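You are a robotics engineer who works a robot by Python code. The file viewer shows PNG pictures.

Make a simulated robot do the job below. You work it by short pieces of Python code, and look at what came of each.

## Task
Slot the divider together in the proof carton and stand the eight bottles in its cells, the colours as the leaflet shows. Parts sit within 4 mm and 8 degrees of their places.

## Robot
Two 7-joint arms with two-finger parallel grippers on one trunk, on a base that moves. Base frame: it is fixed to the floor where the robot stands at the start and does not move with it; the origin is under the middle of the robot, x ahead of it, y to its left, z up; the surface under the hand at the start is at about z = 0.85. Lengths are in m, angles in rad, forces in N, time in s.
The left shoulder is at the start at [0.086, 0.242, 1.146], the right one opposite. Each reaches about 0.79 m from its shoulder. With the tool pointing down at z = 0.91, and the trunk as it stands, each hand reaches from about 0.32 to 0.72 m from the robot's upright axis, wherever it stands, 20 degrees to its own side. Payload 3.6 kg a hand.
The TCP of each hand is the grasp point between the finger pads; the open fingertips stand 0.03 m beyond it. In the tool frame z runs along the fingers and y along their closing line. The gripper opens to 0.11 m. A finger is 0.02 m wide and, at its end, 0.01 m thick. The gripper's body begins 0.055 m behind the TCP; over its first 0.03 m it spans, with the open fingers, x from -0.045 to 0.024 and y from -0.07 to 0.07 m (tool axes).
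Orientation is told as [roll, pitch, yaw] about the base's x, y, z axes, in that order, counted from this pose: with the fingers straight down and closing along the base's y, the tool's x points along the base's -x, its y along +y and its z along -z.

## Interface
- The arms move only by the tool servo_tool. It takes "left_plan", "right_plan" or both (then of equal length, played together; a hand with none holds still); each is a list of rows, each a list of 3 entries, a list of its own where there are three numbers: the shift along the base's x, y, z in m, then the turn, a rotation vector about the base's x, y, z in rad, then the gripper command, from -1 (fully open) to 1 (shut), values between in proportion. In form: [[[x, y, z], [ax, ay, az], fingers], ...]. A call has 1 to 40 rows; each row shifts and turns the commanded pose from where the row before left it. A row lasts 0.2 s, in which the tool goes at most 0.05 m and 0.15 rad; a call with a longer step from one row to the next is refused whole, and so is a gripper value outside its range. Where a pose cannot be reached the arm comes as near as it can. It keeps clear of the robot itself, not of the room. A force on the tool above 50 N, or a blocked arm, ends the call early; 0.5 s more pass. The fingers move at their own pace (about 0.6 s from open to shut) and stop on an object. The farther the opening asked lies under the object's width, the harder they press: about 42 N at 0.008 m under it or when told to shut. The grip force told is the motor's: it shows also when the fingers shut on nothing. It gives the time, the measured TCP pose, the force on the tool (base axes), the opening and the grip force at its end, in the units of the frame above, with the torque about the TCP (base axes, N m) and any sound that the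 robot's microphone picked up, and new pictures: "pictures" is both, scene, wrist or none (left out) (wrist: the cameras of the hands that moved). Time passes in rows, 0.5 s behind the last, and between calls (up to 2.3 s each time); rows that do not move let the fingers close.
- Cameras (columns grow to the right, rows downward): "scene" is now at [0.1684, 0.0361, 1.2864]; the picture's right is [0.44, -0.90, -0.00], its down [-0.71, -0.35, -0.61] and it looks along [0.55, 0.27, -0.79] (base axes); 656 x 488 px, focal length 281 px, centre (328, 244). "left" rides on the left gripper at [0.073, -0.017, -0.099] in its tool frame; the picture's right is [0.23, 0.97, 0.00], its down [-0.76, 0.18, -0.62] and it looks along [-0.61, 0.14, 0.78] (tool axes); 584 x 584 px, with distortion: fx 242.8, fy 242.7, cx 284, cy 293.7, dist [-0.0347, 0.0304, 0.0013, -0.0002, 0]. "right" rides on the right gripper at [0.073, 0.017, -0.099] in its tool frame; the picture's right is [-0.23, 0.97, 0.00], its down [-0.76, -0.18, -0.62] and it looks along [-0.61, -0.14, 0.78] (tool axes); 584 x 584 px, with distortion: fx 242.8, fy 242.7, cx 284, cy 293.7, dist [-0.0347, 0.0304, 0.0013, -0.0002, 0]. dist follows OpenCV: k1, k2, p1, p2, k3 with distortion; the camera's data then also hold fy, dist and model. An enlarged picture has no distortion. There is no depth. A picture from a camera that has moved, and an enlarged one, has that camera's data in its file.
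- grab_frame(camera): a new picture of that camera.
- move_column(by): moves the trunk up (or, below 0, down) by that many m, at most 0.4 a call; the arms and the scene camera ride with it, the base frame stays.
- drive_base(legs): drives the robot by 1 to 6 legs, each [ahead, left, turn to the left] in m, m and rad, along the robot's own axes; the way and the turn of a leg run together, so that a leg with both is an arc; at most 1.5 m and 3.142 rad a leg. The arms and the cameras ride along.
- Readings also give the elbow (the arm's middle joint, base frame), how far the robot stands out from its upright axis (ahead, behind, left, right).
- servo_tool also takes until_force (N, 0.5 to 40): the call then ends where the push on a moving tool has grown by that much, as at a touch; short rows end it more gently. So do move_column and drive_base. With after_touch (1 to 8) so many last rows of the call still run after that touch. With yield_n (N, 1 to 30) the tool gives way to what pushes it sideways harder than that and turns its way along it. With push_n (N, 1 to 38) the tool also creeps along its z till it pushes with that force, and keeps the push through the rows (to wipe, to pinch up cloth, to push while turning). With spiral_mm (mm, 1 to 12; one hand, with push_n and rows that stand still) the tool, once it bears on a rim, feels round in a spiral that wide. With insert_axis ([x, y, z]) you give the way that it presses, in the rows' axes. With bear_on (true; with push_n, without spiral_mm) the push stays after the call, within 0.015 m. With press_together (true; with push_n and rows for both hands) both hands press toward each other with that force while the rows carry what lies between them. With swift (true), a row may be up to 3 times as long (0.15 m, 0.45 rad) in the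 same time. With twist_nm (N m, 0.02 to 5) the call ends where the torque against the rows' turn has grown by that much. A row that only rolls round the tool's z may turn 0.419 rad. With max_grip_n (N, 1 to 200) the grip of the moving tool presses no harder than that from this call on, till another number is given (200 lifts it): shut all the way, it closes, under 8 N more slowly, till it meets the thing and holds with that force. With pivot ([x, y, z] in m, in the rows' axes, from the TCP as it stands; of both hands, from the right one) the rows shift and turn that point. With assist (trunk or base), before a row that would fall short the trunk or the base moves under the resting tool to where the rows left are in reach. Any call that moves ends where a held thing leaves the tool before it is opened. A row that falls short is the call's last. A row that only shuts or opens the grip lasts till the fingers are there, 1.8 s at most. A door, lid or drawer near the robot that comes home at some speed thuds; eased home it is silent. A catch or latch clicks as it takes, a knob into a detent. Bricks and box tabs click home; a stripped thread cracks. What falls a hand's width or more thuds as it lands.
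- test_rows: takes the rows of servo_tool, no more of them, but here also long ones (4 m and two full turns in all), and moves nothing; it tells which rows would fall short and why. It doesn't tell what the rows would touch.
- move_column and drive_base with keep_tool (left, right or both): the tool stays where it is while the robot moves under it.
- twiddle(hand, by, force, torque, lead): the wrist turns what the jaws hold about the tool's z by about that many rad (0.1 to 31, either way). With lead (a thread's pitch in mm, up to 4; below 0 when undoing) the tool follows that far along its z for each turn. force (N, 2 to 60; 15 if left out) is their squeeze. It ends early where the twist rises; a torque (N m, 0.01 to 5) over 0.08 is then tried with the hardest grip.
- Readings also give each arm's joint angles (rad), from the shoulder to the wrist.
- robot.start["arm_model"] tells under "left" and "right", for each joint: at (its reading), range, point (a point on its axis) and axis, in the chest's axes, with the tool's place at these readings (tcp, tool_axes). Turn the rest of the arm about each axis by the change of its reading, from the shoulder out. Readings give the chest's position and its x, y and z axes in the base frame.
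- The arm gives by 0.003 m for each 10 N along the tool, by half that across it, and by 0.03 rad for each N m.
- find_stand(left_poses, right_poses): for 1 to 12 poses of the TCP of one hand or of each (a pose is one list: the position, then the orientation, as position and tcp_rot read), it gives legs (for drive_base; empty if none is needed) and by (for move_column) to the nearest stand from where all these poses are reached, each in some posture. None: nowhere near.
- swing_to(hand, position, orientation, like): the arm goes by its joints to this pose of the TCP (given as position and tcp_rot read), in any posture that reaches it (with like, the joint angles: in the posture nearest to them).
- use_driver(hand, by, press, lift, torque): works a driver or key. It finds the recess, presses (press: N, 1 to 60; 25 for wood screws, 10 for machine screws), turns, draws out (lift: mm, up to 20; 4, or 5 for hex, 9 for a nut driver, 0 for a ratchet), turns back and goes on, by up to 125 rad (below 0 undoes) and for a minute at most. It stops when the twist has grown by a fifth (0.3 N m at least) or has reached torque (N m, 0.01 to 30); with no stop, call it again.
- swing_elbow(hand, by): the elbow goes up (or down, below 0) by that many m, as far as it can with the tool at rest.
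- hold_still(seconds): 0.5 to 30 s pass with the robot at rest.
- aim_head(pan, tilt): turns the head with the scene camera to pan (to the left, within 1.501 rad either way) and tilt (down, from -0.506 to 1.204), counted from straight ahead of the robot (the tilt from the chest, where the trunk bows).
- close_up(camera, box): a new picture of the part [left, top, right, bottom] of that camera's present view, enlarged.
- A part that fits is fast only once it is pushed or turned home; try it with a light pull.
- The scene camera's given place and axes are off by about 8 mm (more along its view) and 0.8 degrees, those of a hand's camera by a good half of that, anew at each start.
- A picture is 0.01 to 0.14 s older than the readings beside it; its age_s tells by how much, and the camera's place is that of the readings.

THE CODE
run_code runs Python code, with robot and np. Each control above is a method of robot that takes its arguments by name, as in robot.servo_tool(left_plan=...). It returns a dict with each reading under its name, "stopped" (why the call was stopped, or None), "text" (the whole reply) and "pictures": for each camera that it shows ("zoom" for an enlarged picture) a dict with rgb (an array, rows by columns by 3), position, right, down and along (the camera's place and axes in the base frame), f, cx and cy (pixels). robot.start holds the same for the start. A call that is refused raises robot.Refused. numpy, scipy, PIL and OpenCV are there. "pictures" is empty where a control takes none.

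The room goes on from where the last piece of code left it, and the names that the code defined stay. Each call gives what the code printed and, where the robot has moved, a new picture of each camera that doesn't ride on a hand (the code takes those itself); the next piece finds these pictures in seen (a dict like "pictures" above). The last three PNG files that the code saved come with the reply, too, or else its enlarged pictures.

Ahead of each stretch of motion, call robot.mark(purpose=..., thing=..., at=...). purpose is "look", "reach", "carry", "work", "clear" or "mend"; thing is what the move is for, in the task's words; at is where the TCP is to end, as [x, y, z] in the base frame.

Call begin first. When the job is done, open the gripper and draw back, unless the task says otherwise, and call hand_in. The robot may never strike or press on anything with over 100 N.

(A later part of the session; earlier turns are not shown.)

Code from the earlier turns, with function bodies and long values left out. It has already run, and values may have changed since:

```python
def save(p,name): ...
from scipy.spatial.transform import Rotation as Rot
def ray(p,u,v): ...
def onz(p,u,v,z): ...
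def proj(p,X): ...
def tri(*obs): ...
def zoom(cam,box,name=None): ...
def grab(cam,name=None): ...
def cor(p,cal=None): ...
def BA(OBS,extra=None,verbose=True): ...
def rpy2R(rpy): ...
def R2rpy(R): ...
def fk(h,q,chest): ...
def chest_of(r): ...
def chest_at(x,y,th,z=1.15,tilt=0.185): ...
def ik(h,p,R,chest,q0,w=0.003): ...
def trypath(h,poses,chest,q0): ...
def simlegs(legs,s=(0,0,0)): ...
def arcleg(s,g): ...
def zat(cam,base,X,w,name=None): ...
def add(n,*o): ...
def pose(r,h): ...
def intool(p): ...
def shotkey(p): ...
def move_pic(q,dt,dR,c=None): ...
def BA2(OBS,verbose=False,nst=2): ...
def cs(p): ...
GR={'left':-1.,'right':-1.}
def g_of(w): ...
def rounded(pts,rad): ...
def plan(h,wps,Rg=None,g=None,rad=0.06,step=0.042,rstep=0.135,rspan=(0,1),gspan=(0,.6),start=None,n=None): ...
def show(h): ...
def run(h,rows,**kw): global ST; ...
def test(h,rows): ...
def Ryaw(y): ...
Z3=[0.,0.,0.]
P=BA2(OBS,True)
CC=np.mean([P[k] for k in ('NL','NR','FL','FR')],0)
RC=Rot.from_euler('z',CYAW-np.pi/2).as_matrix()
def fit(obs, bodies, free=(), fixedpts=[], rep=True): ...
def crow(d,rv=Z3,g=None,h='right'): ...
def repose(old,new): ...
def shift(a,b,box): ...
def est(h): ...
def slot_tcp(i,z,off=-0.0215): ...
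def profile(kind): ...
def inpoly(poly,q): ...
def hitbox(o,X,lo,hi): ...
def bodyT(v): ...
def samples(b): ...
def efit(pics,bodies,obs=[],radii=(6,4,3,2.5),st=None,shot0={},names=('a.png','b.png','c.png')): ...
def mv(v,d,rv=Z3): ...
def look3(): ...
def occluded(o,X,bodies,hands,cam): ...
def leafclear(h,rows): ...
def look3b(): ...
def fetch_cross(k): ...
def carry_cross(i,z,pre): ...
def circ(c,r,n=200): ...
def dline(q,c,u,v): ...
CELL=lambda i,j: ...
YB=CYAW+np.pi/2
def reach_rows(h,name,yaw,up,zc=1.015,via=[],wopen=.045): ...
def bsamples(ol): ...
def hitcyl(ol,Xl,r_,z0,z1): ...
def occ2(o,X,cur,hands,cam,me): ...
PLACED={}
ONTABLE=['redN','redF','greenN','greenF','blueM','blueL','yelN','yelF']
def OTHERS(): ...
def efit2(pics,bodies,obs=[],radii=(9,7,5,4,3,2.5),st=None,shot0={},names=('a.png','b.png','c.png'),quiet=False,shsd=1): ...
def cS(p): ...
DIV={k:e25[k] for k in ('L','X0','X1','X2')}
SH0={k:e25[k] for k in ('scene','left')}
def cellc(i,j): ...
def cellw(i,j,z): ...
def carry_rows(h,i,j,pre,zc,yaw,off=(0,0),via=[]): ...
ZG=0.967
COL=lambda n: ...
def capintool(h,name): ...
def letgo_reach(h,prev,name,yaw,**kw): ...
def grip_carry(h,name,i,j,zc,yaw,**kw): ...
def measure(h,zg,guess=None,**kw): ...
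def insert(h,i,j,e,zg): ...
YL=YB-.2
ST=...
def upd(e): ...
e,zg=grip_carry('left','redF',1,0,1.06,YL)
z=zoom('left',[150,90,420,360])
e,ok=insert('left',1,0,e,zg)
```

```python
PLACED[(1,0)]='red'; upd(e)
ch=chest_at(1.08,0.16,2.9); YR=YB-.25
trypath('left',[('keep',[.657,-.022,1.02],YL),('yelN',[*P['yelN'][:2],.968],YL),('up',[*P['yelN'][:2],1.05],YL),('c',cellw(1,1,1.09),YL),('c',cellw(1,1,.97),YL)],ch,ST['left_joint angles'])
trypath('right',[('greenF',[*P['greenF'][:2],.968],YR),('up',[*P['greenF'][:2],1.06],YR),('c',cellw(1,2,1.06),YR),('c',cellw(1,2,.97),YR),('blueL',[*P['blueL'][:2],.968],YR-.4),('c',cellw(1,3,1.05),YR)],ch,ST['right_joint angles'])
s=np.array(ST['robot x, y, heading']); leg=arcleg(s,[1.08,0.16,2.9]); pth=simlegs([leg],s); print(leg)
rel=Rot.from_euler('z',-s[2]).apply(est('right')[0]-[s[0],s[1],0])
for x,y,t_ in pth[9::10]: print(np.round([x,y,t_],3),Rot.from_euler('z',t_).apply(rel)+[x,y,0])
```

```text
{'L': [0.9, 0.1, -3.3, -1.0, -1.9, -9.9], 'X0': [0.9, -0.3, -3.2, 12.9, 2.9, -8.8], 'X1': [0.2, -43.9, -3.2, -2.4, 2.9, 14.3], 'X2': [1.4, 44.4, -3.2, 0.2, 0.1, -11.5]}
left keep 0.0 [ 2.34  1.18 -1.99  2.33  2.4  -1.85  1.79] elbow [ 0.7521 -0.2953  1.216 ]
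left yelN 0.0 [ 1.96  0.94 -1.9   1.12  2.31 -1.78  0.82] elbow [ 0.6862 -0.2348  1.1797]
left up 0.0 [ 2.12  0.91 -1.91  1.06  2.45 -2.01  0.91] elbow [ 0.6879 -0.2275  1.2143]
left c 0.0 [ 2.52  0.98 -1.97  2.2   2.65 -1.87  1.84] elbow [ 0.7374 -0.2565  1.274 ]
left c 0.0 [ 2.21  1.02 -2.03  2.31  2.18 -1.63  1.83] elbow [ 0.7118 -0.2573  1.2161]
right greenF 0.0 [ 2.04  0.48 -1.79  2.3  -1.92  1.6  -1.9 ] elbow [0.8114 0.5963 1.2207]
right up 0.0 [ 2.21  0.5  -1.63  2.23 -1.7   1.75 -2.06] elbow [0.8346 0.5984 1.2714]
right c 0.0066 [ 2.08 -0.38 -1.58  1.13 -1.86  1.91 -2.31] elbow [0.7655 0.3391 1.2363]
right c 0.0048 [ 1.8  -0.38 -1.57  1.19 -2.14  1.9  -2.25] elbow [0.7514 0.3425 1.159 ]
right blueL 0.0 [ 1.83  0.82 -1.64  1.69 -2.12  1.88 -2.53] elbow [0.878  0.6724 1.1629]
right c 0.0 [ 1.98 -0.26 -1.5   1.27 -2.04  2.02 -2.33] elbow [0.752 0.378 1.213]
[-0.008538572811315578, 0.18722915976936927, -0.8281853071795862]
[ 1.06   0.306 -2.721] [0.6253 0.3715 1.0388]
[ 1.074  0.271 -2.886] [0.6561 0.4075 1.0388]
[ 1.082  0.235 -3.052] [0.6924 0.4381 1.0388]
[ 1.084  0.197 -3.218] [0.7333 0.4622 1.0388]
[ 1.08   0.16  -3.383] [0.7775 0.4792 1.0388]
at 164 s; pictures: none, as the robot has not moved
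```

```python
S2_=[1.075,0.148,3.0]; ch=chest_at(*S2_)
trypath('left',[('keep',[.657,-.022,1.02],YL),('yelN',[*P['yelN'][:2],.968],YL),('up',[*P['yelN'][:2],1.05],YL),('c',cellw(1,1,1.09),YL),('c',cellw(1,1,.97),YL)],ch,ST['left_joint angles'])
trypath('right',[('greenF',[*P['greenF'][:2],.968],YR),('up',[*P['greenF'][:2],1.06],YR),('c',cellw(1,2,1.06),YR),('c',cellw(1,2,.97),YR),('blueL',[*P['blueL'][:2],.968],YR-.3),('c',cellw(1,3,1.05),YR)],ch,ST['right_joint angles'])
errs=[ik('right',np.array(p_),Ryaw(YR),ch,np.array([2.0,.2,-1.7,1.8,-1.9,1.7,-2.1]))[1] for p_ in ([*P['greenF'][:2],.968],cellw(1,2,1.06),cellw(1,2,.97))]
if max(errs)<.001:
    robot.mark(purpose='clear',thing='red bottle',at=[.657,-.022,1.02])
    run('left',[[Z3,Z3,g_of(.034)],[[0,0,.014],Z3,g_of(.036)],[[0,0,.024],Z3,g_of(.036)],[[0,0,.012],Z3,g_of(.045)]])
    robot.mark(purpose='reach',thing='yellow bottle',at=[*P['yelN'][:2].tolist(),ZG])
    leg=arcleg(np.array(ST['robot x, y, heading']),S2_)
    ST=robot.drive_base(legs=[leg],keep_tool='left'); print(ST['text'])
    ST=robot.aim_head(pan=0.2,tilt=0.8)
```

```text
left keep 0.0 [ 2.29  0.97 -1.96  2.25  2.38 -1.74  1.75] elbow [ 0.7493 -0.2948  1.2387]
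left yelN 0.0 [ 1.92  0.75 -1.86  1.02  2.32 -1.79  0.82] elbow [ 0.6866 -0.2338  1.1783]
left up 0.0 [ 2.06  0.71 -1.87  0.95  2.47 -2.    0.89] elbow [ 0.6887 -0.2251  1.2157]
left c 0.0 [ 2.45  0.8  -1.92  2.12  2.62 -1.79  1.78] elbow [ 0.7422 -0.2548  1.2918]
left c 0.0 [ 2.16  0.81 -1.99  2.22  2.19 -1.57  1.81] elbow [ 0.7109 -0.2547  1.2284]
right greenF 0.0 [ 2.06  0.64 -1.82  2.43 -1.94  1.61 -1.85] elbow [0.7947 0.5985 1.2186]
right up 0.0 [ 2.24  0.67 -1.65  2.35 -1.69  1.77 -2.01] elbow [0.8191 0.6015 1.2675]
right c 0.0 [ 2.17 -0.23 -1.69  1.31 -1.68  1.79 -2.17] elbow [0.7407 0.3399 1.2626]
right c 0.0 [ 1.99 -0.24 -1.78  1.37 -1.77  1.63 -2.04] elbow [0.7247 0.3401 1.211 ]
right blueL 0.0 [ 2.17  0.97 -2.08  1.81 -1.87  1.62 -2.53] elbow [0.8755 0.6662 1.213 ]
right c 0.0 [ 2.16 -0.09 -1.72  1.47 -1.68  1.73 -2.14] elbow [0.7359 0.3838 1.2649]
left t 165.4 pos [0.6586, -0.022, 1.0202] rot [-0.008, -0.001, 3.013] F [0.2, 0.1, 0.3] w 0.0445 gf 0.2 q [2.037, 0.41, -1.744, 1.592, 2.405, -1.82, 1.011] elb [0.9166, -0.1557, 1.2217] stopped None
{"left joints allow a turn about the tool's z of": [4.712, -2.618]}
t: 171.9
left_position: [0.6599, -0.0236, 1.02]
left_tcp_rot: [-0.004, -0.001, 3.018]
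left_force: [0.0, -0.4, -0.7]
left_ft_torque: [-0.02, 0.01, -0.02]
left_width: 0.0445
left_finger_force: 0.0
left_joint angles: [2.318, 0.969, -1.963, 2.262, 2.389, -1.728, 1.761]
left_elbow: [0.7486, -0.2978, 1.2392]
right_position: [0.7435, 0.4315, 1.0376]
right_tcp_rot: [-0.002, 0.002, 2.895]
right_force: [-0.8, 0.8, -0.4]
right_ft_torque: [-0.01, 0.01, 0.0]
right_width: 0.0446
right_finger_force: 0.1
right_joint angles: [2.332, 1.047, -1.895, 2.316, -1.824, 1.841, -2.403]
right_elbow: [0.9061, 0.6724, 1.2344]
trunk travel left (down, up): [-0.261, 0.502]
robot x, y, heading: [1.0742, 0.1462, 3.002]
stands out: [0.442, 0.32, 0.553, 0.565]
chest position: [1.009, 0.1549, 1.1488]
chest axes: [[-0.9728, 0.1389, -0.1852], [-0.1414, -0.99, 0.0], [-0.1834, 0.0262, 0.9827]]
head pan, tilt: [-0.4, 0.719]
at 173 s; pictures: scene
```

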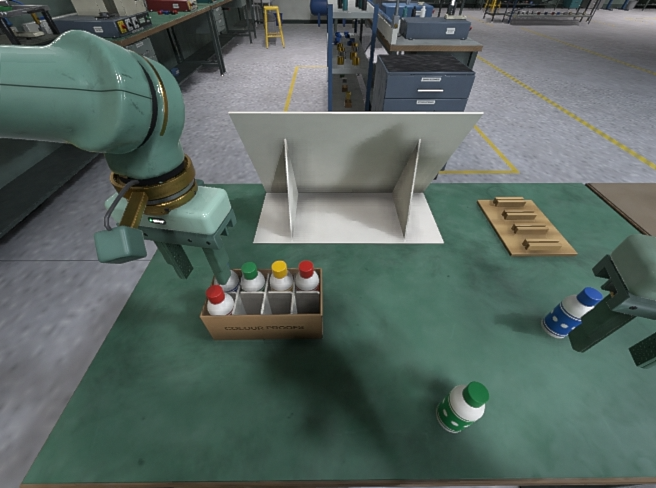

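```python
def leafclear(h,rows):
    p,R=est(h); m=9; S_=np.linspace(0,1,40)[:,None]
    E=np.r_[P['TL']+(P['TR']-P['TL'])*S_,P['TL']+(P['BR']-P['TR'])*S_,P['TR']+(P['BR']-P['TR'])*S_]
    for r_ in rows:
        p=p+r_[0]; R=Rot.from_rotvec(r_[1]).as_matrix()@R; El=(E-p)@R
        for lo,hi in (([-.047,-.072,-.11],[.028,.072,-.035]),([.05,-.05,-.15],[.125,.05,-.08]),([-.05,-.05,-.16],[.05,.05,-.1]),([-.08,-.08,-.27],[.08,.08,-.16])):
            m=min(m,np.linalg.norm(El-np.clip(El,lo,hi),axis=1).min())
    return round(float(m),3)
h='left'; G=np.array([*P['yelN'][:2],ZG])
rows=plan(h,[[0.535,-0.15,1.016],[G[0],G[1],1.012],G+[0,0,.008]],Ryaw(YL),g_of(.048),rad=[.06,.03],start=est(h))+[[[0,0,-.008],Z3,g_of(.042)]]
lc=leafclear(h,rows); print(lc); t=test(h,rows)
if 'every row' in t['text'] and lc>.03:
    run(h,rows); ONTABLE.remove('yelN'); c,e_=capintool(h,'yelN')
```

```text
0.037
11 rows: every row is in reach
left t 176.1 pos [0.4096, -0.1535, 0.9662] rot [-0.001, -0.001, 3.019] F [0.1, 0.0, 1.0] w 0.0433 gf 0.1 q [1.918, 0.756, -1.848, 1.037, 2.318, -1.796, 0.834] elb [0.6877, -0.2392, 1.1755] stopped None
{"left joints allow a turn about the tool's z of": [4.014, -2.443]}
B mm [-234.6  -178.39  -72.72] mrad [-0.1 -0.1  0. ]
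 shots {'left': [-0.0, 0.0, 0.0, 0.0, 0.0, -0.0]}
  {('left', 'B'): (173, 0.25)}
cap from TCP [  0.4  -0.5 -21. ]
at 176 s; pictures: scene, c.png
```

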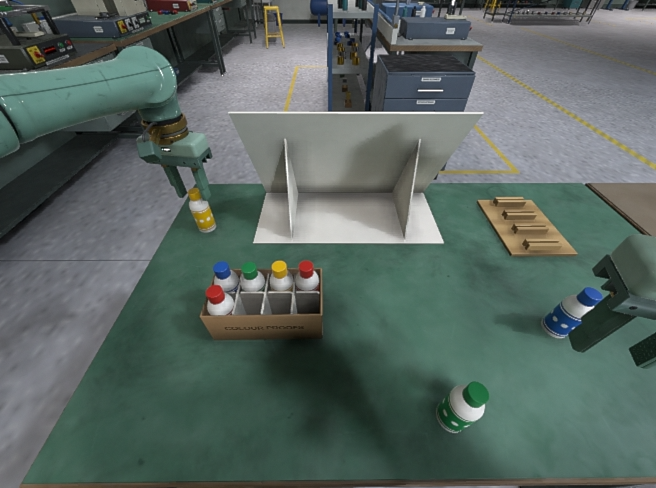

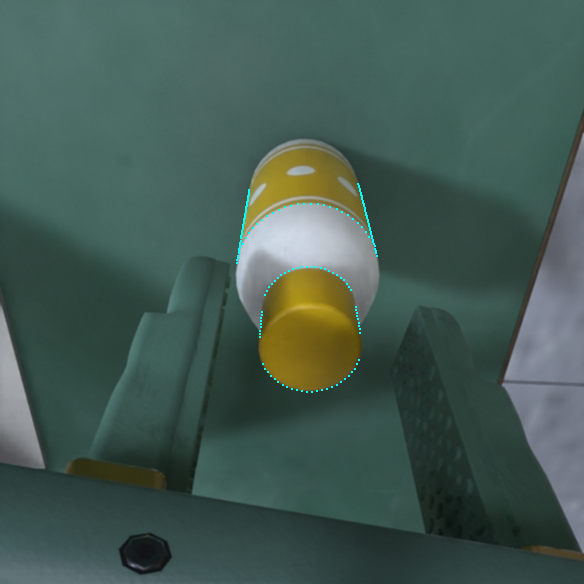

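```python
p0,R0_=est(h); X=cellw(1,1,p0[2]+.0786)+[0,-.001,0]
rows=plan(h,[p0+[.001,0,.035],[0.54,-0.14,1.092],[X[0],X[1],1.092],X],Ryaw(YL),1.0,rad=[.022,.05,(.02,.015)],start=(p0,R0_),gspan=(0,1e-6),step=.038)
lc=leafclear(h,rows); print(lc,np.round(p0+np.cumsum([r_[0] for r_ in rows],0),3)); t=test(h,rows)
if 'every row' in t['text'] and lc>.03:
    run(h,[[Z3,Z3,1.0]],max_grip_n=20); zg=est(h)[0][2]; assert .019<ST[h+'_width']<.025
    robot.mark(purpose='carry',thing='yellow bottle',at=cellw(1,1,.971).tolist()); run(h,rows)
    SH0.clear()
    e=measure(h,zg); print('cell',cellc(1,1)*1e3,{k:np.round(e[k]*1e3,1).tolist() for k in DIV})
```

```text
0.037 [[ 0.41  -0.153  0.98 ]
 [ 0.42  -0.152  1.007]
 [ 0.449 -0.149  1.029]
 [ 0.48  -0.146  1.05 ]
 [ 0.51  -0.142  1.071]
 [ 0.541 -0.128  1.086]
 [ 0.567 -0.103  1.092]
 [ 0.589 -0.072  1.092]
 [ 0.61  -0.042  1.092]
 [ 0.632 -0.012  1.092]
 [ 0.653  0.017  1.087]
 [ 0.655  0.02   1.058]
 [ 0.655  0.02   1.046]]
13 rows: every row is in reach
left t 178.0 pos [0.41, -0.1533, 0.9662] rot [0.0, 0.003, 3.016] F [0.2, 0.7, 0.1] w 0.0214 gf 21.0 q [1.916, 0.752, -1.848, 1.031, 2.321, -1.801, 0.836] elb [0.6846, -0.2411, 1.1755] stopped None
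{'left_mean force': [0.14, 0.0, 0.09], 'right_mean force': [-0.02, -0.08, -0.07], "left joints allow a turn about the tool's z of": [4.014, -2.443]}
left t 181.0 pos [0.6544, 0.0221, 1.0462] rot [0.0, 0.003, 3.018] F [0.5, 0.3, -1.0] w 0.0214 gf 21.0 q [2.367, 0.799, -1.951, 2.173, 2.475, -1.688, 1.791] elb [0.7277, -0.2551, 1.2703] stopped None
{"left joints allow a turn about the tool's z of": [5.585, -1.745]}
B mm [ 22.92 -21.72   5.14] mrad [  4.5 -11.2  -0. ]
 shots {'left': [-0.6, -0.3, -0.4, 1.0, -1.8, -1.8], 'scene': [-0.9, -0.7, -2.4, -1.4, 1.5, 1.9]}
  {('left', 'D'): (239, 0.46), ('left', 'B'): (126, 0.46), ('scene', 'D'): (323, 0.36), ('scene', 'B'): (119, 0.31)}
cell [ 22.3574 -21.9971] {'L': [0.7, 0.2, -3.3, -1.1, -0.2, -8.0], 'X0': [1.2, -0.2, -3.2, 19.6, 2.4, -5.2], 'X1': [0.2, -43.8, -3.2, -25.8, 3.1, 19.6], 'X2': [1.6, 44.2, -3.1, 0.3, -0.1, -10.1]}
at 181 s; pictures: scene, a.png, b.png
```

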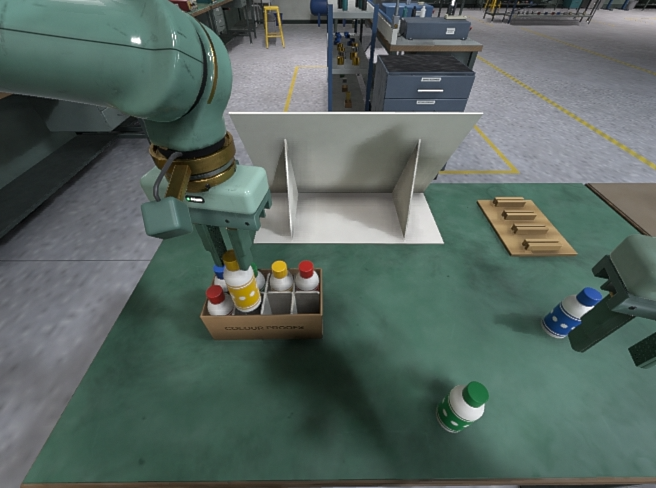

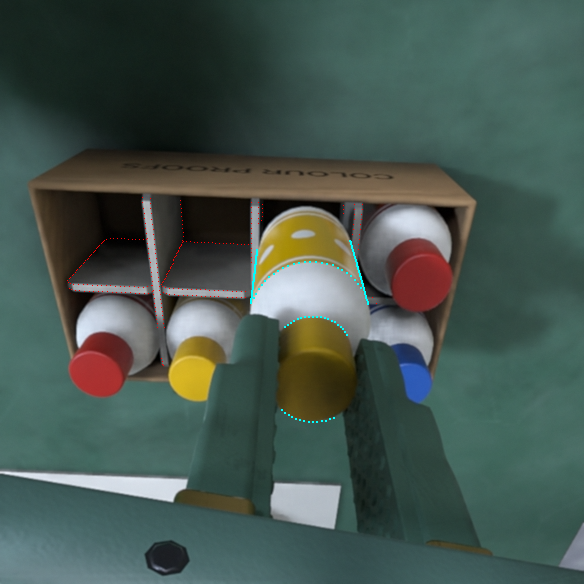

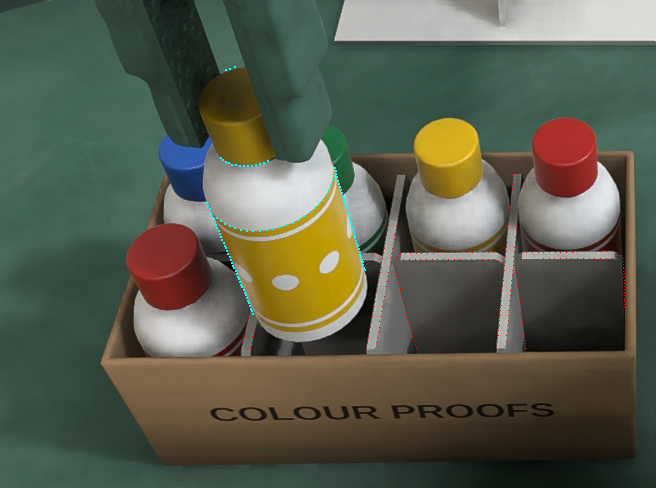

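```python
SH0['scene']=e['scene']
e,ok=insert('left',1,1,e,zg); print(ok)
```

```text
left to correct [-0.5646 -0.277 ]
left t 185.6 pos [0.6538, 0.0211, 0.9706] rot [0.0, 0.005, 3.018] F [0.5, 0.7, 1.7] w 0.0214 gf 20.3 q [2.182, 0.798, -2.0, 2.217, 2.204, -1.557, 1.806] elb [0.7101, -0.2531, 1.2308] stopped stopped in row 20 (left hand): the force on the tool changed by as much as was asked; the commanded pose now lies on the row's line, as far along as the tool got
{"left joints allow a turn about the tool's z of": [5.585, -1.571], 'stopped in row 20 (left hand)': "the force on the tool changed by as much as was asked; the commanded pose now lies on the row's line, as far along as the tool got"}
travel 75.6 of 73.7
True
at 186 s; pictures: scene, b.png, a.png
```

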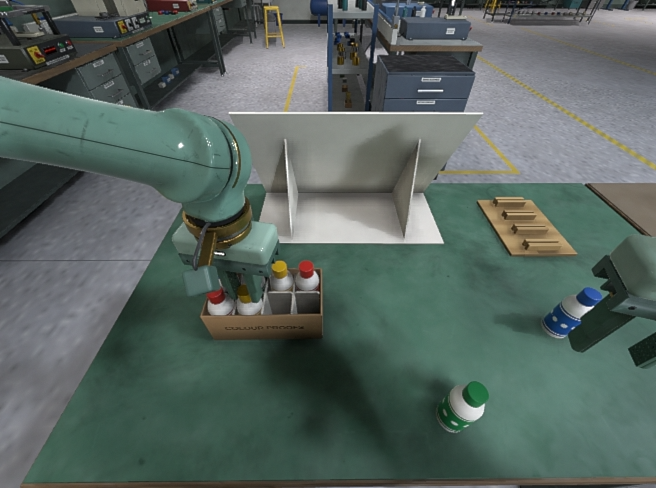

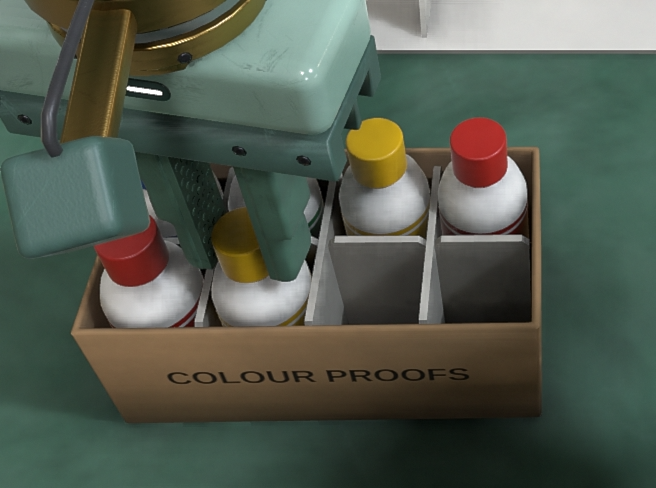

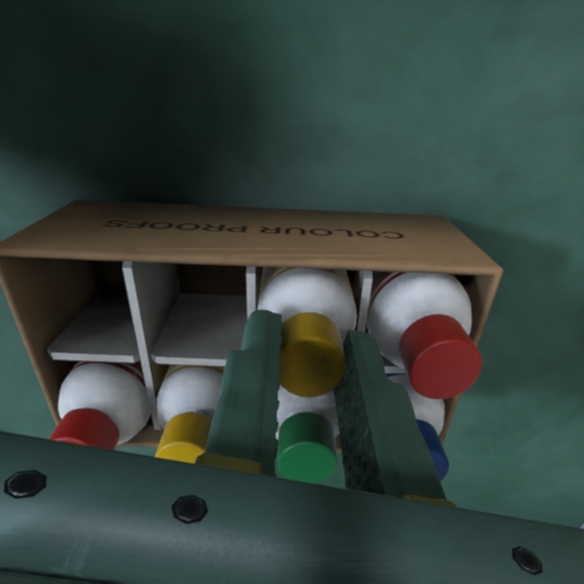

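```python
PLACED[(1,1)]='yellow'
p0,R0_=est('left'); GR_=GR['left']; GR['left']=g_of(.036)
ll=[[[0,0,.014],Z3,g_of(.036)]]+plan('left',[[p0[0],p0[1],1.04],[0.60,-0.21,1.16]],Ryaw(2.6),-1.0,rad=.04,rspan=(.15,1),gspan=(.2,.9),start=(p0+[0,0,.014],R0_)); GR['left']=GR_
G=np.array([*P['greenF'][:2],ZG])
rr=plan('right',[[G[0],G[1],1.015],G+[0,0,.008]],Ryaw(YR),g_of(.048),rad=.03,start=est('right'),n=len(ll)-1)+[[[0,0,-.008],Z3,g_of(.042)]]
t=robot.test_rows(left_plan=ll,right_plan=rr); print(t['text'],len(ll),leafclear('left',ll),leafclear('right',rr))
if 'every row' in t['text'] and 'short' not in t['text']:
    robot.mark(purpose='clear',thing='yellow bottle',at=[0.60,-0.21,1.16]); run('left',[[Z3,Z3,g_of(.034)]])
    robot.mark(purpose='reach',thing='green bottle',at=G.tolist())
    ST=robot.servo_tool(left_plan=ll,right_plan=rr); GR.update(left=ll[-1][2],right=rr[-1][2]); show('left'); show('right')
    e,zg=grip_carry('right','greenF',1,2,1.062,YR); print({k:np.round(e[k]*1e3,1).tolist() for k in DIV})
```

```text
every row is in reach 11 0.152 0.268
left t 186.3 pos [0.654, 0.0208, 0.9705] rot [0.001, -0.001, 3.015] F [-0.6, 0.4, -0.3] w 0.0334 gf 0.0 q [2.183, 0.798, -2.002, 2.222, 2.199, -1.557, 1.812] elb [0.7065, -0.2538, 1.2326] stopped None
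{'left_mean force': [0.18, -0.15, 0.52], 'right_mean force': [-0.13, 0.35, 0.61], "left joints allow a turn about the tool's z of": [5.585, -1.571]}
left t 189.4 pos [0.5986, -0.2087, 1.1568] rot [0.001, -0.002, 2.596] F [0.5, -0.4, 0.0] w 0.1094 gf 0.1 q [2.808, 1.197, -2.211, 1.756, 2.861, -2.368, 0.983] elb [0.8324, -0.3469, 1.2542] stopped None
right t 189.4 pos [0.7703, 0.3162, 0.9668] rot [-0.002, 0.001, 2.961] F [-0.4, -0.5, 0.1] w 0.0434 gf 0.0 q [2.066, 0.654, -1.829, 2.428, -1.934, 1.607, -1.852] elb [0.7958, 0.5965, 1.2203] stopped None
B mm [161.23 264.17 -73.4 ] mrad [ 0.1 -0.  -0. ]
 shots {'right': [0.0, -0.0, 0.1, -0.0, 0.0, -0.0]}
  {('right', 'B'): (169, 0.27)}
cap from TCP [  2.    0.2 -22.3]
12 rows: every row is in reach
right t 191.5 pos [0.7724, 0.3163, 0.9673] rot [-0.005, 0.004, 2.964] F [0.0, 0.3, -0.3] w 0.0213 gf 20.7 q [2.065, 0.654, -1.827, 2.433, -1.934, 1.609, -1.85] elb [0.7958, 0.5965, 1.2203] stopped None
{"right joints allow a turn about the tool's z of": [5.585, -1.222]}
right t 194.2 pos [0.6531, 0.0625, 1.0431] rot [-0.002, 0.001, 2.964] F [-0.3, -0.9, -0.2] w 0.0214 gf 20.3 q [2.159, -0.229, -1.714, 1.333, -1.667, 1.744, -2.136] elb [0.7367, 0.3415, 1.2568] stopped None
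{"right joints allow a turn about the tool's z of": [5.236, -0.873]}
B mm [22.83 18.62  4.3 ] mrad [-10.6  -0.8   0. ]
 shots {'right': [1.3, -1.1, 0.7, -0.3, -0.9, -0.6], 'scene': [-0.2, -0.2, -1.3, -1.6, 1.2, 1.9], 'left': [-1.2, -0.5, 0.0, 0.4, -0.7, -0.2]}
  {('right', 'D'): (154, 0.25), ('right', 'B'): (135, 0.24), ('scene', 'D'): (206, 0.47), ('scene', 'B'): (116, 0.28), ('left', 'D'): (128, 0.45), ('left', 'B'): (97, 0.42)}
cell [22.6631 21.8505]
{'L': [0.8, 0.4, -3.3, -0.9, -0.5, -8.5], 'X0': [1.0, -0.3, -3.2, 13.7, 2.8, -6.7], 'X1': [0.4, -43.9, -3.2, -1.7, 2.8, 20.0], 'X2': [1.3, 44.2, -3.2, 0.2, -0.0, -10.4]}
at 194 s; pictures: scene, a.png, b.png, c.png
```

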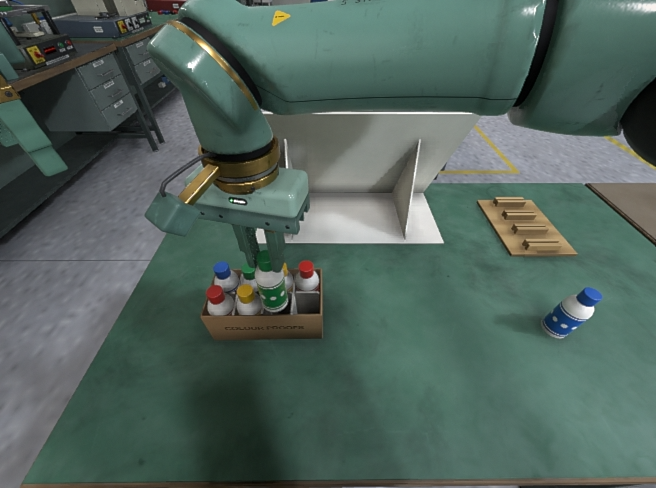

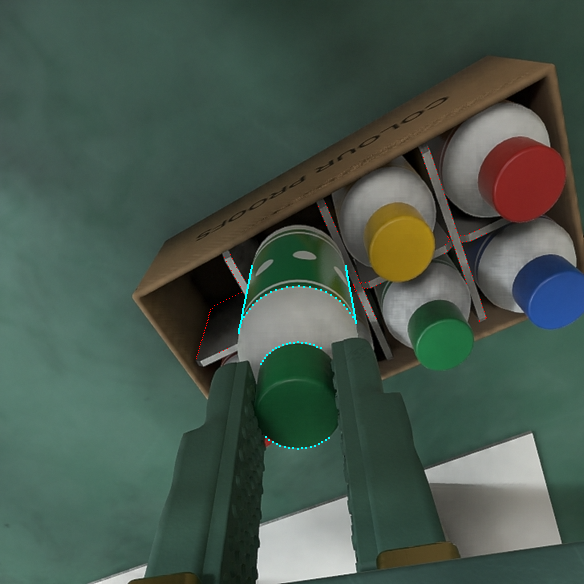

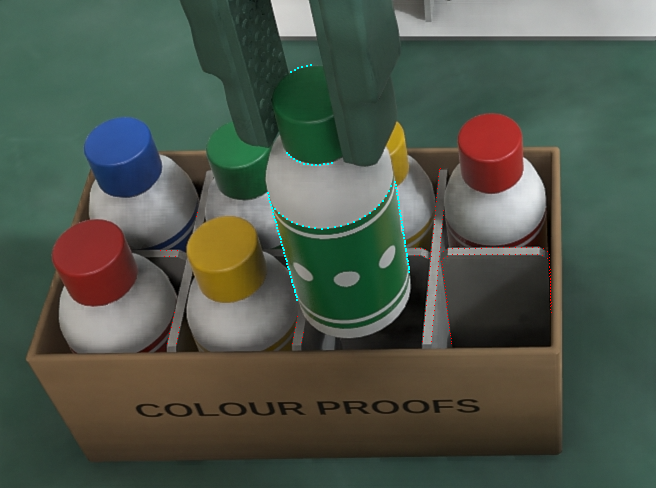

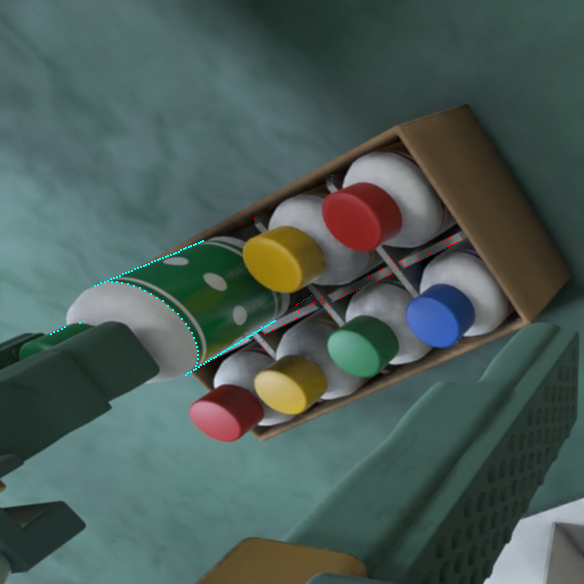

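```python
SH0.update(scene=e['scene'],left=e['left'])
e,ok=insert('right',1,2,e,zg); print(ok)
```

```text
right t 194.9 pos [0.6517, 0.0671, 1.0423] rot [-0.002, 0.001, 2.964] F [-0.5, -0.4, -0.4] w 0.0214 gf 20.5 q [2.155, -0.211, -1.717, 1.354, -1.669, 1.737, -2.131] elb [0.738, 0.3471, 1.2547] stopped None
{"right joints allow a turn about the tool's z of": [5.236, -0.873]}
B mm [22.63 23.25  1.73] mrad [-6.5 -6.   0. ]
 shots {'right': [-0.6, -2.1, -1.6, 4.2, 0.8, -0.8], 'scene': [-0.1, -0.4, -3.0, -1.9, 3.2, 1.9], 'left': [-1.8, -0.1, 1.5, -1.3, -3.6, 1.3]}
  {('right', 'D'): (196, 0.25), ('right', 'B'): (138, 0.22), ('scene', 'D'): (209, 0.43), ('scene', 'B'): (117, 0.29), ('left', 'D'): (130, 0.48), ('left', 'B'): (101, 0.69)}
left to correct [ 0.0308 -1.3985]
right t 199.2 pos [0.6532, 0.0659, 0.9714] rot [-0.004, 0.001, 2.964] F [0.0, 0.5, 1.8] w 0.0214 gf 20.6 q [2.023, -0.225, -1.798, 1.396, -1.733, 1.607, -2.03] elb [0.7235, 0.3424, 1.214] stopped stopped in row 19 (right hand): the force on the tool changed by as much as was asked; the commanded pose now lies on the row's line, as far along as the tool got
{"right joints allow a turn about the tool's z of": [5.411, -0.873], 'stopped in row 19 (right hand)': "the force on the tool changed by as much as was asked; the commanded pose now lies on the row's line, as far along as the tool got"}
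travel 70.9 of 70.3
True
at 199 s; pictures: scene, c.png, b.png, a.png
```

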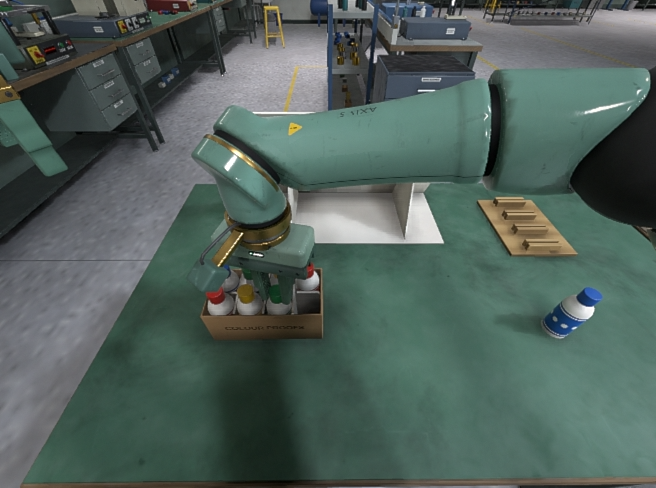

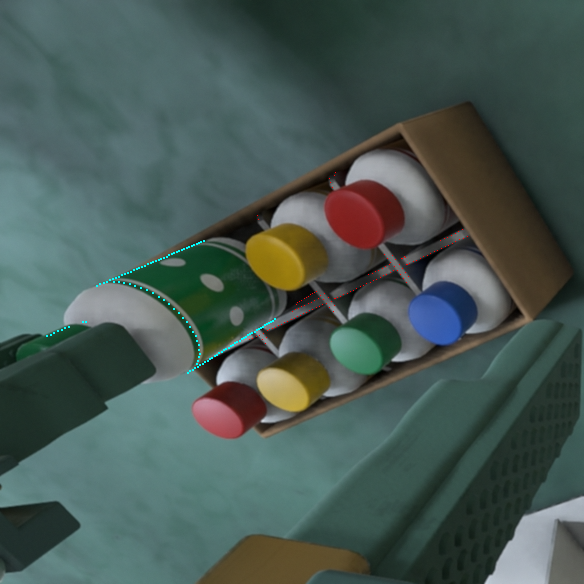

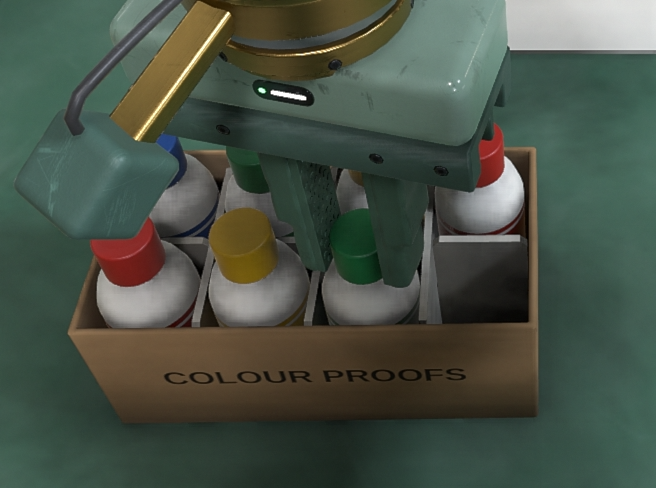

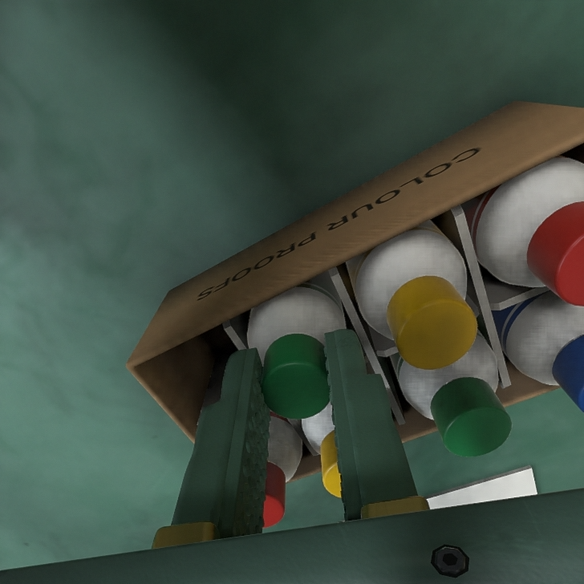

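```python
PLACED[(1,2)]='green'
P['blueL']=P['blueL']+[0,.0007,0]
letgo_reach('right','green bottle','blueL',YR-.3)
SH0['scene']=SH0['scene']+[0,.001,0,0,0,0]; SH0['left']=SH0['left']+[0,.001,0,0,0,0]
e,zg=grip_carry('right','blueL',1,3,1.064,YR); print({k:np.round(e[k]*1e3,1).tolist() for k in DIV})
```

```text
16 rows: every row is in reach
right t 199.9 pos [0.6521, 0.067, 0.9708] rot [-0.003, 0.002, 2.973] F [0.1, 0.0, 0.1] w 0.0335 gf 0.1 q [2.023, -0.222, -1.798, 1.398, -1.733, 1.607, -2.04] elb [0.7235, 0.3424, 1.214] stopped None
{'left_mean force': [0.11, -0.38, 0.07], 'right_mean force': [0.0, 0.01, 0.37], "right joints allow a turn about the tool's z of": [5.411, -0.873]}
right t 203.6 pos [0.6267, 0.5265, 0.9671] rot [0.002, -0.001, 2.668] F [0.0, -0.2, 0.5] w 0.0404 gf 0.1 q [2.183, 0.979, -2.096, 1.806, -1.864, 1.621, -2.548] elb [0.8745, 0.6635, 1.2124] stopped None
{"right joints allow a turn about the tool's z of": [6.109, -0.349]}
B mm [ 33.84 483.   -72.93] mrad [-0.1 -0.   0. ]
 shots {'right': [-0.0, 0.0, 0.0, 0.0, 0.0, -0.0]}
  {('right', 'B'): (167, 0.44)}
cap from TCP [  2.5  -1.2 -22.2]
16 rows: every row is in reach
right t 205.2 pos [0.6286, 0.5268, 0.9661] rot [0.002, -0.001, 2.668] F [-0.8, -0.4, 0.5] w 0.0217 gf 20.3 q [2.185, 0.984, -2.096, 1.817, -1.866, 1.623, -2.543] elb [0.8809, 0.6681, 1.2135] stopped None
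{"right joints allow a turn about the tool's z of": [6.109, -0.349]}
right t 208.8 pos [0.6469, 0.1088, 1.0437] rot [0.0, 0.001, 2.963] F [0.5, 0.9, -0.5] w 0.0217 gf 20.8 q [2.169, -0.08, -1.737, 1.487, -1.66, 1.707, -2.126] elb [0.7331, 0.3814, 1.2654] stopped None
{"right joints allow a turn about the tool's z of": [5.236, -0.873]}
B mm [22.74 63.76  4.36] mrad [-18.7  -1.8   0. ]
 shots {'right': [1.2, -1.1, 0.8, -0.5, 1.0, -0.0], 'scene': [0.2, -0.7, -0.4, -1.7, 0.8, 1.1], 'left': [-1.2, -1.1, 0.5, 0.1, -1.0, 0.5]}
  {('right', 'D'): (150, 0.25), ('right', 'B'): (140, 0.3), ('scene', 'D'): (102, 0.31), ('scene', 'B'): (129, 0.48), ('left', 'D'): (148, 0.45), ('left', 'B'): (104, 0.47)}
cell [22.9688 66.1726]
{'L': [0.7, 0.7, -3.4, -1.0, -1.7, -7.9], 'X0': [1.0, 0.2, -3.2, 12.2, 2.8, -5.6], 'X1': [0.4, -44.3, -3.1, -1.9, 2.6, 18.1], 'X2': [1.4, 44.0, -3.2, -1.5, -0.0, 11.2]}
at 209 s; pictures: scene, a.png, b.png, c.png
```

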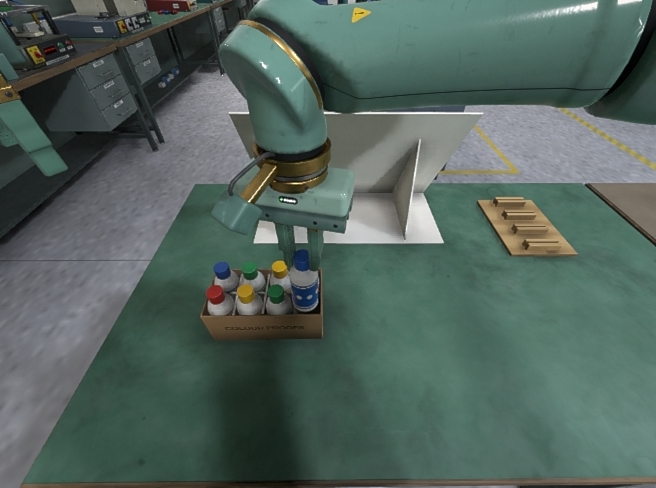

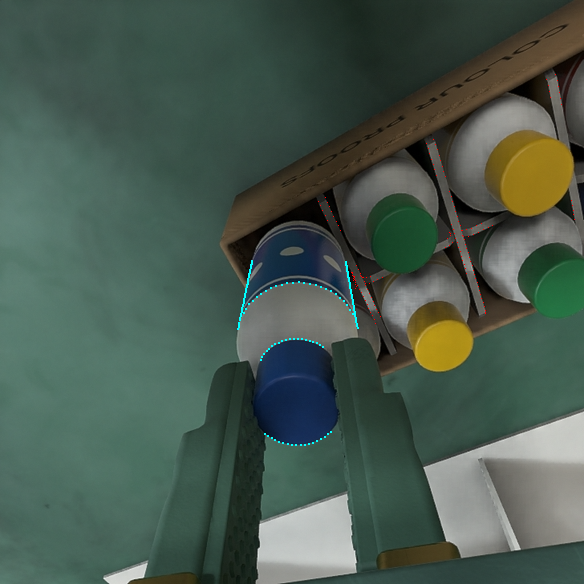

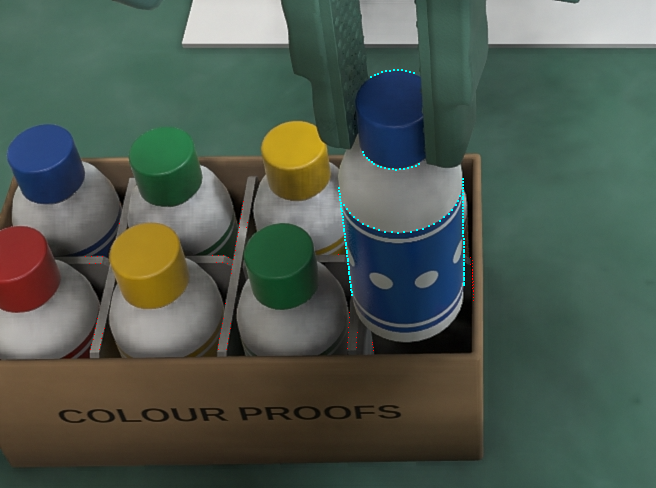

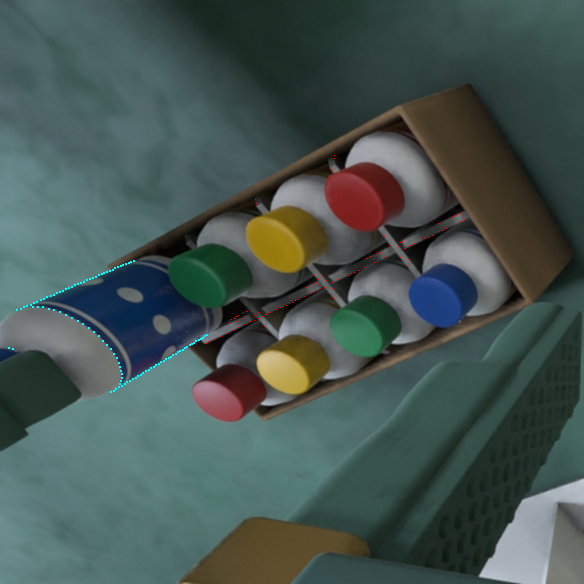

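```python
upd(e); SH0.update(scene=e['scene'],left=e['left'])
z=zoom('right',[150,90,420,360]); print('corner in carton frame',RC.T@(onz(cs(z),220,244,CC[2])-CC)*1e3)
run('right',[crow([0.1,0.9,-1.6]),crow([0,0,-1.3])])
e=measure('right',zg,guess=mv(e['B'],[0,2,-2.9]),radii=(7,5,4,3,2.5)); v=e['B']; dd=(cellc(1,3)-v[:2])*1e3; print(dd)
if np.abs(dd).max()<1.5:
    D=v[2]*1e3+68.6; lean=-np.cross(v[3:],[0,0,1])[:2]*30; k=np.where(np.abs(dd)>.5,.5,0); n=int(np.ceil((D-12)/4.9))
    rows=[crow([k[0]*dd[0],k[1]*dd[1],-1.5]),crow([0,0,-3.5]),crow([0,0,-4])]+[crow([lean[0]/n,lean[1]/n,-(D-12)/n]) for _ in range(n)]+[crow([0,0,-1.8]) for _ in range(4)]
    z0=ST['right_position'][2]; run('right',rows,until_force=4); print('travel',(z0-ST['right_position'][2])*1e3,'of',D)
    S=grab('scene'); zat('scene',S,[.631,.045,.915],170,'b.png'); zoom('right',[120,60,450,390],'a.png')
```

```text
{'L': [0.7, 0.7, -3.4, -1.0, -1.7, -7.9], 'X0': [1.0, 0.2, -3.2, 12.2, 2.8, -5.6], 'X1': [0.4, -44.3, -3.1, -1.9, 2.6, 18.1], 'X2': [1.4, 44.0, -3.2, -1.5, -0.0, 11.2]}
corner in carton frame [45.0523 88.6894  0.    ]
right t 209.5 pos [0.6482, 0.1102, 1.0424] rot [0.0, 0.001, 2.965] F [-0.1, -0.4, -0.8] w 0.0217 gf 20.3 q [2.168, -0.073, -1.738, 1.496, -1.662, 1.702, -2.122] elb [0.7363, 0.3833, 1.2617] stopped None
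{"right joints allow a turn about the tool's z of": [5.236, -0.873]}
B mm [22.84 66.05  2.49] mrad [-19.8  -1.1  -0. ]
 shots {'right': [0.4, -0.2, 1.2, -0.5, 1.6, 0.3], 'scene': [0.5, -0.6, 0.0, -1.2, 0.6, 0.6], 'left': [-1.2, -1.0, 0.5, 0.3, -1.2, 0.9]}
  {('right', 'D'): (157, 0.25), ('right', 'B'): (139, 0.33), ('scene', 'D'): (85, 0.27), ('scene', 'B'): (133, 0.25), ('left', 'D'): (147, 0.41), ('left', 'B'): (104, 0.3)}
[-0.0711  0.183 ]
right t 214.1 pos [0.6505, 0.111, 0.9712] rot [0.0, 0.001, 2.963] F [0.1, 1.2, 0.6] w 0.0217 gf 20.2 q [2.04, -0.08, -1.815, 1.552, -1.738, 1.573, -2.011] elb [0.7221, 0.3839, 1.227] stopped stopped in row 20 (right hand): the force on the tool changed by as much as was asked; the commanded pose now lies on the row's line, as far along as the tool got
{"right joints allow a turn about the tool's z of": [5.411, -0.873], 'stopped in row 20 (right hand)': "the force on the tool changed by as much as was asked; the commanded pose now lies on the row's line, as far along as the tool got"}
travel 71.20000000000005 of 71.08643763518958
at 214 s; pictures: scene, c.png, b.png, a.png
```

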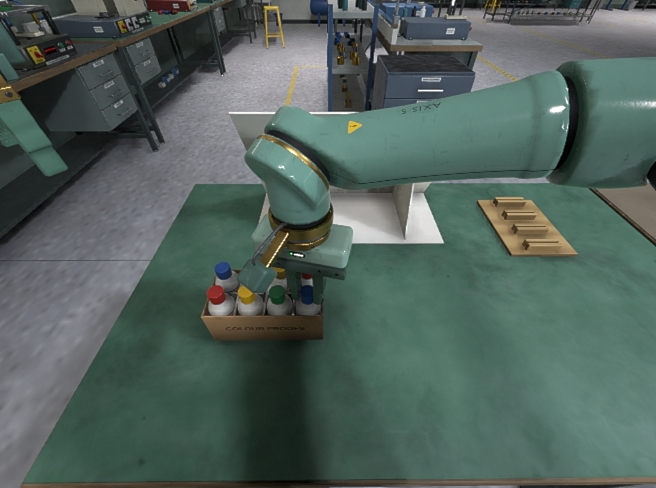

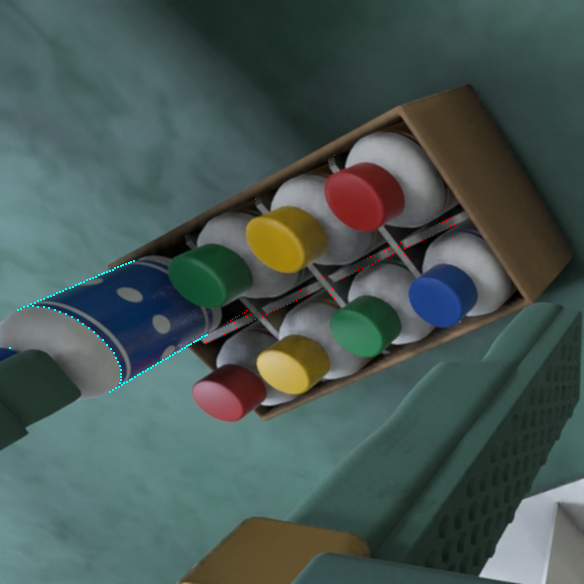

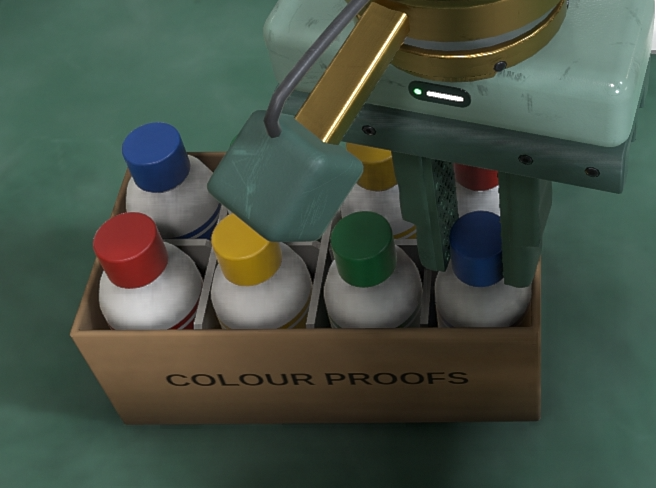

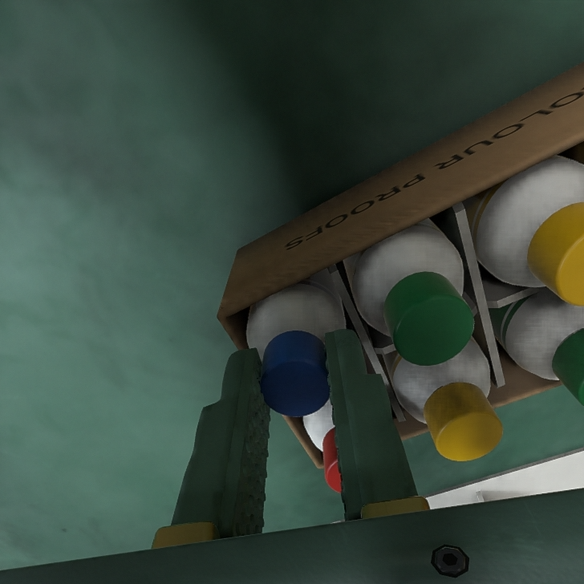

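```python
PLACED[(1,3)]='blue'
p0,R0_=est('right'); GR_=GR['right']; GR['right']=g_of(.036)
rr=[[Z3,Z3,g_of(.034)],[[0,0,.014],Z3,g_of(.036)]]+plan('right',[[p0[0],p0[1],1.04],[0.63,0.27,1.15]],Ryaw(YB+.1),-1.0,rad=.04,rspan=(.2,1),gspan=(.25,.9),start=(p0+[0,0,.014],R0_)); GR['right']=GR_
t=test('right',rr); print(leafclear('right',rr))
if 'every row' in t['text']:
    robot.mark(purpose='clear',thing='blue bottle',at=[0.63,0.27,1.15]); run('right',rr)
    Cc=[.631,.042,.93]
    ZSf=zat('scene',grab('scene'),[.631,.042,.915],160,'a.png'); ZRf=zat('right',grab('right'),Cc,170,'b.png'); ZLf=zat('left',grab('left'),Cc,180,'c.png')
```

```text
10 rows: every row is in reach
0.147
right t 216.8 pos [0.6281, 0.2679, 1.1508] rot [0.004, -0.002, -2.967] F [-0.1, 0.2, -0.6] w 0.1097 gf 0.1 q [2.402, 0.342, -1.785, 1.607, -1.587, 1.913, -2.875] elb [0.7938, 0.5064, 1.3237] stopped None
{"right joints allow a turn about the tool's z of": [5.934, 0.0]}
at 217 s; pictures: scene, a.png, b.png, c.png
```

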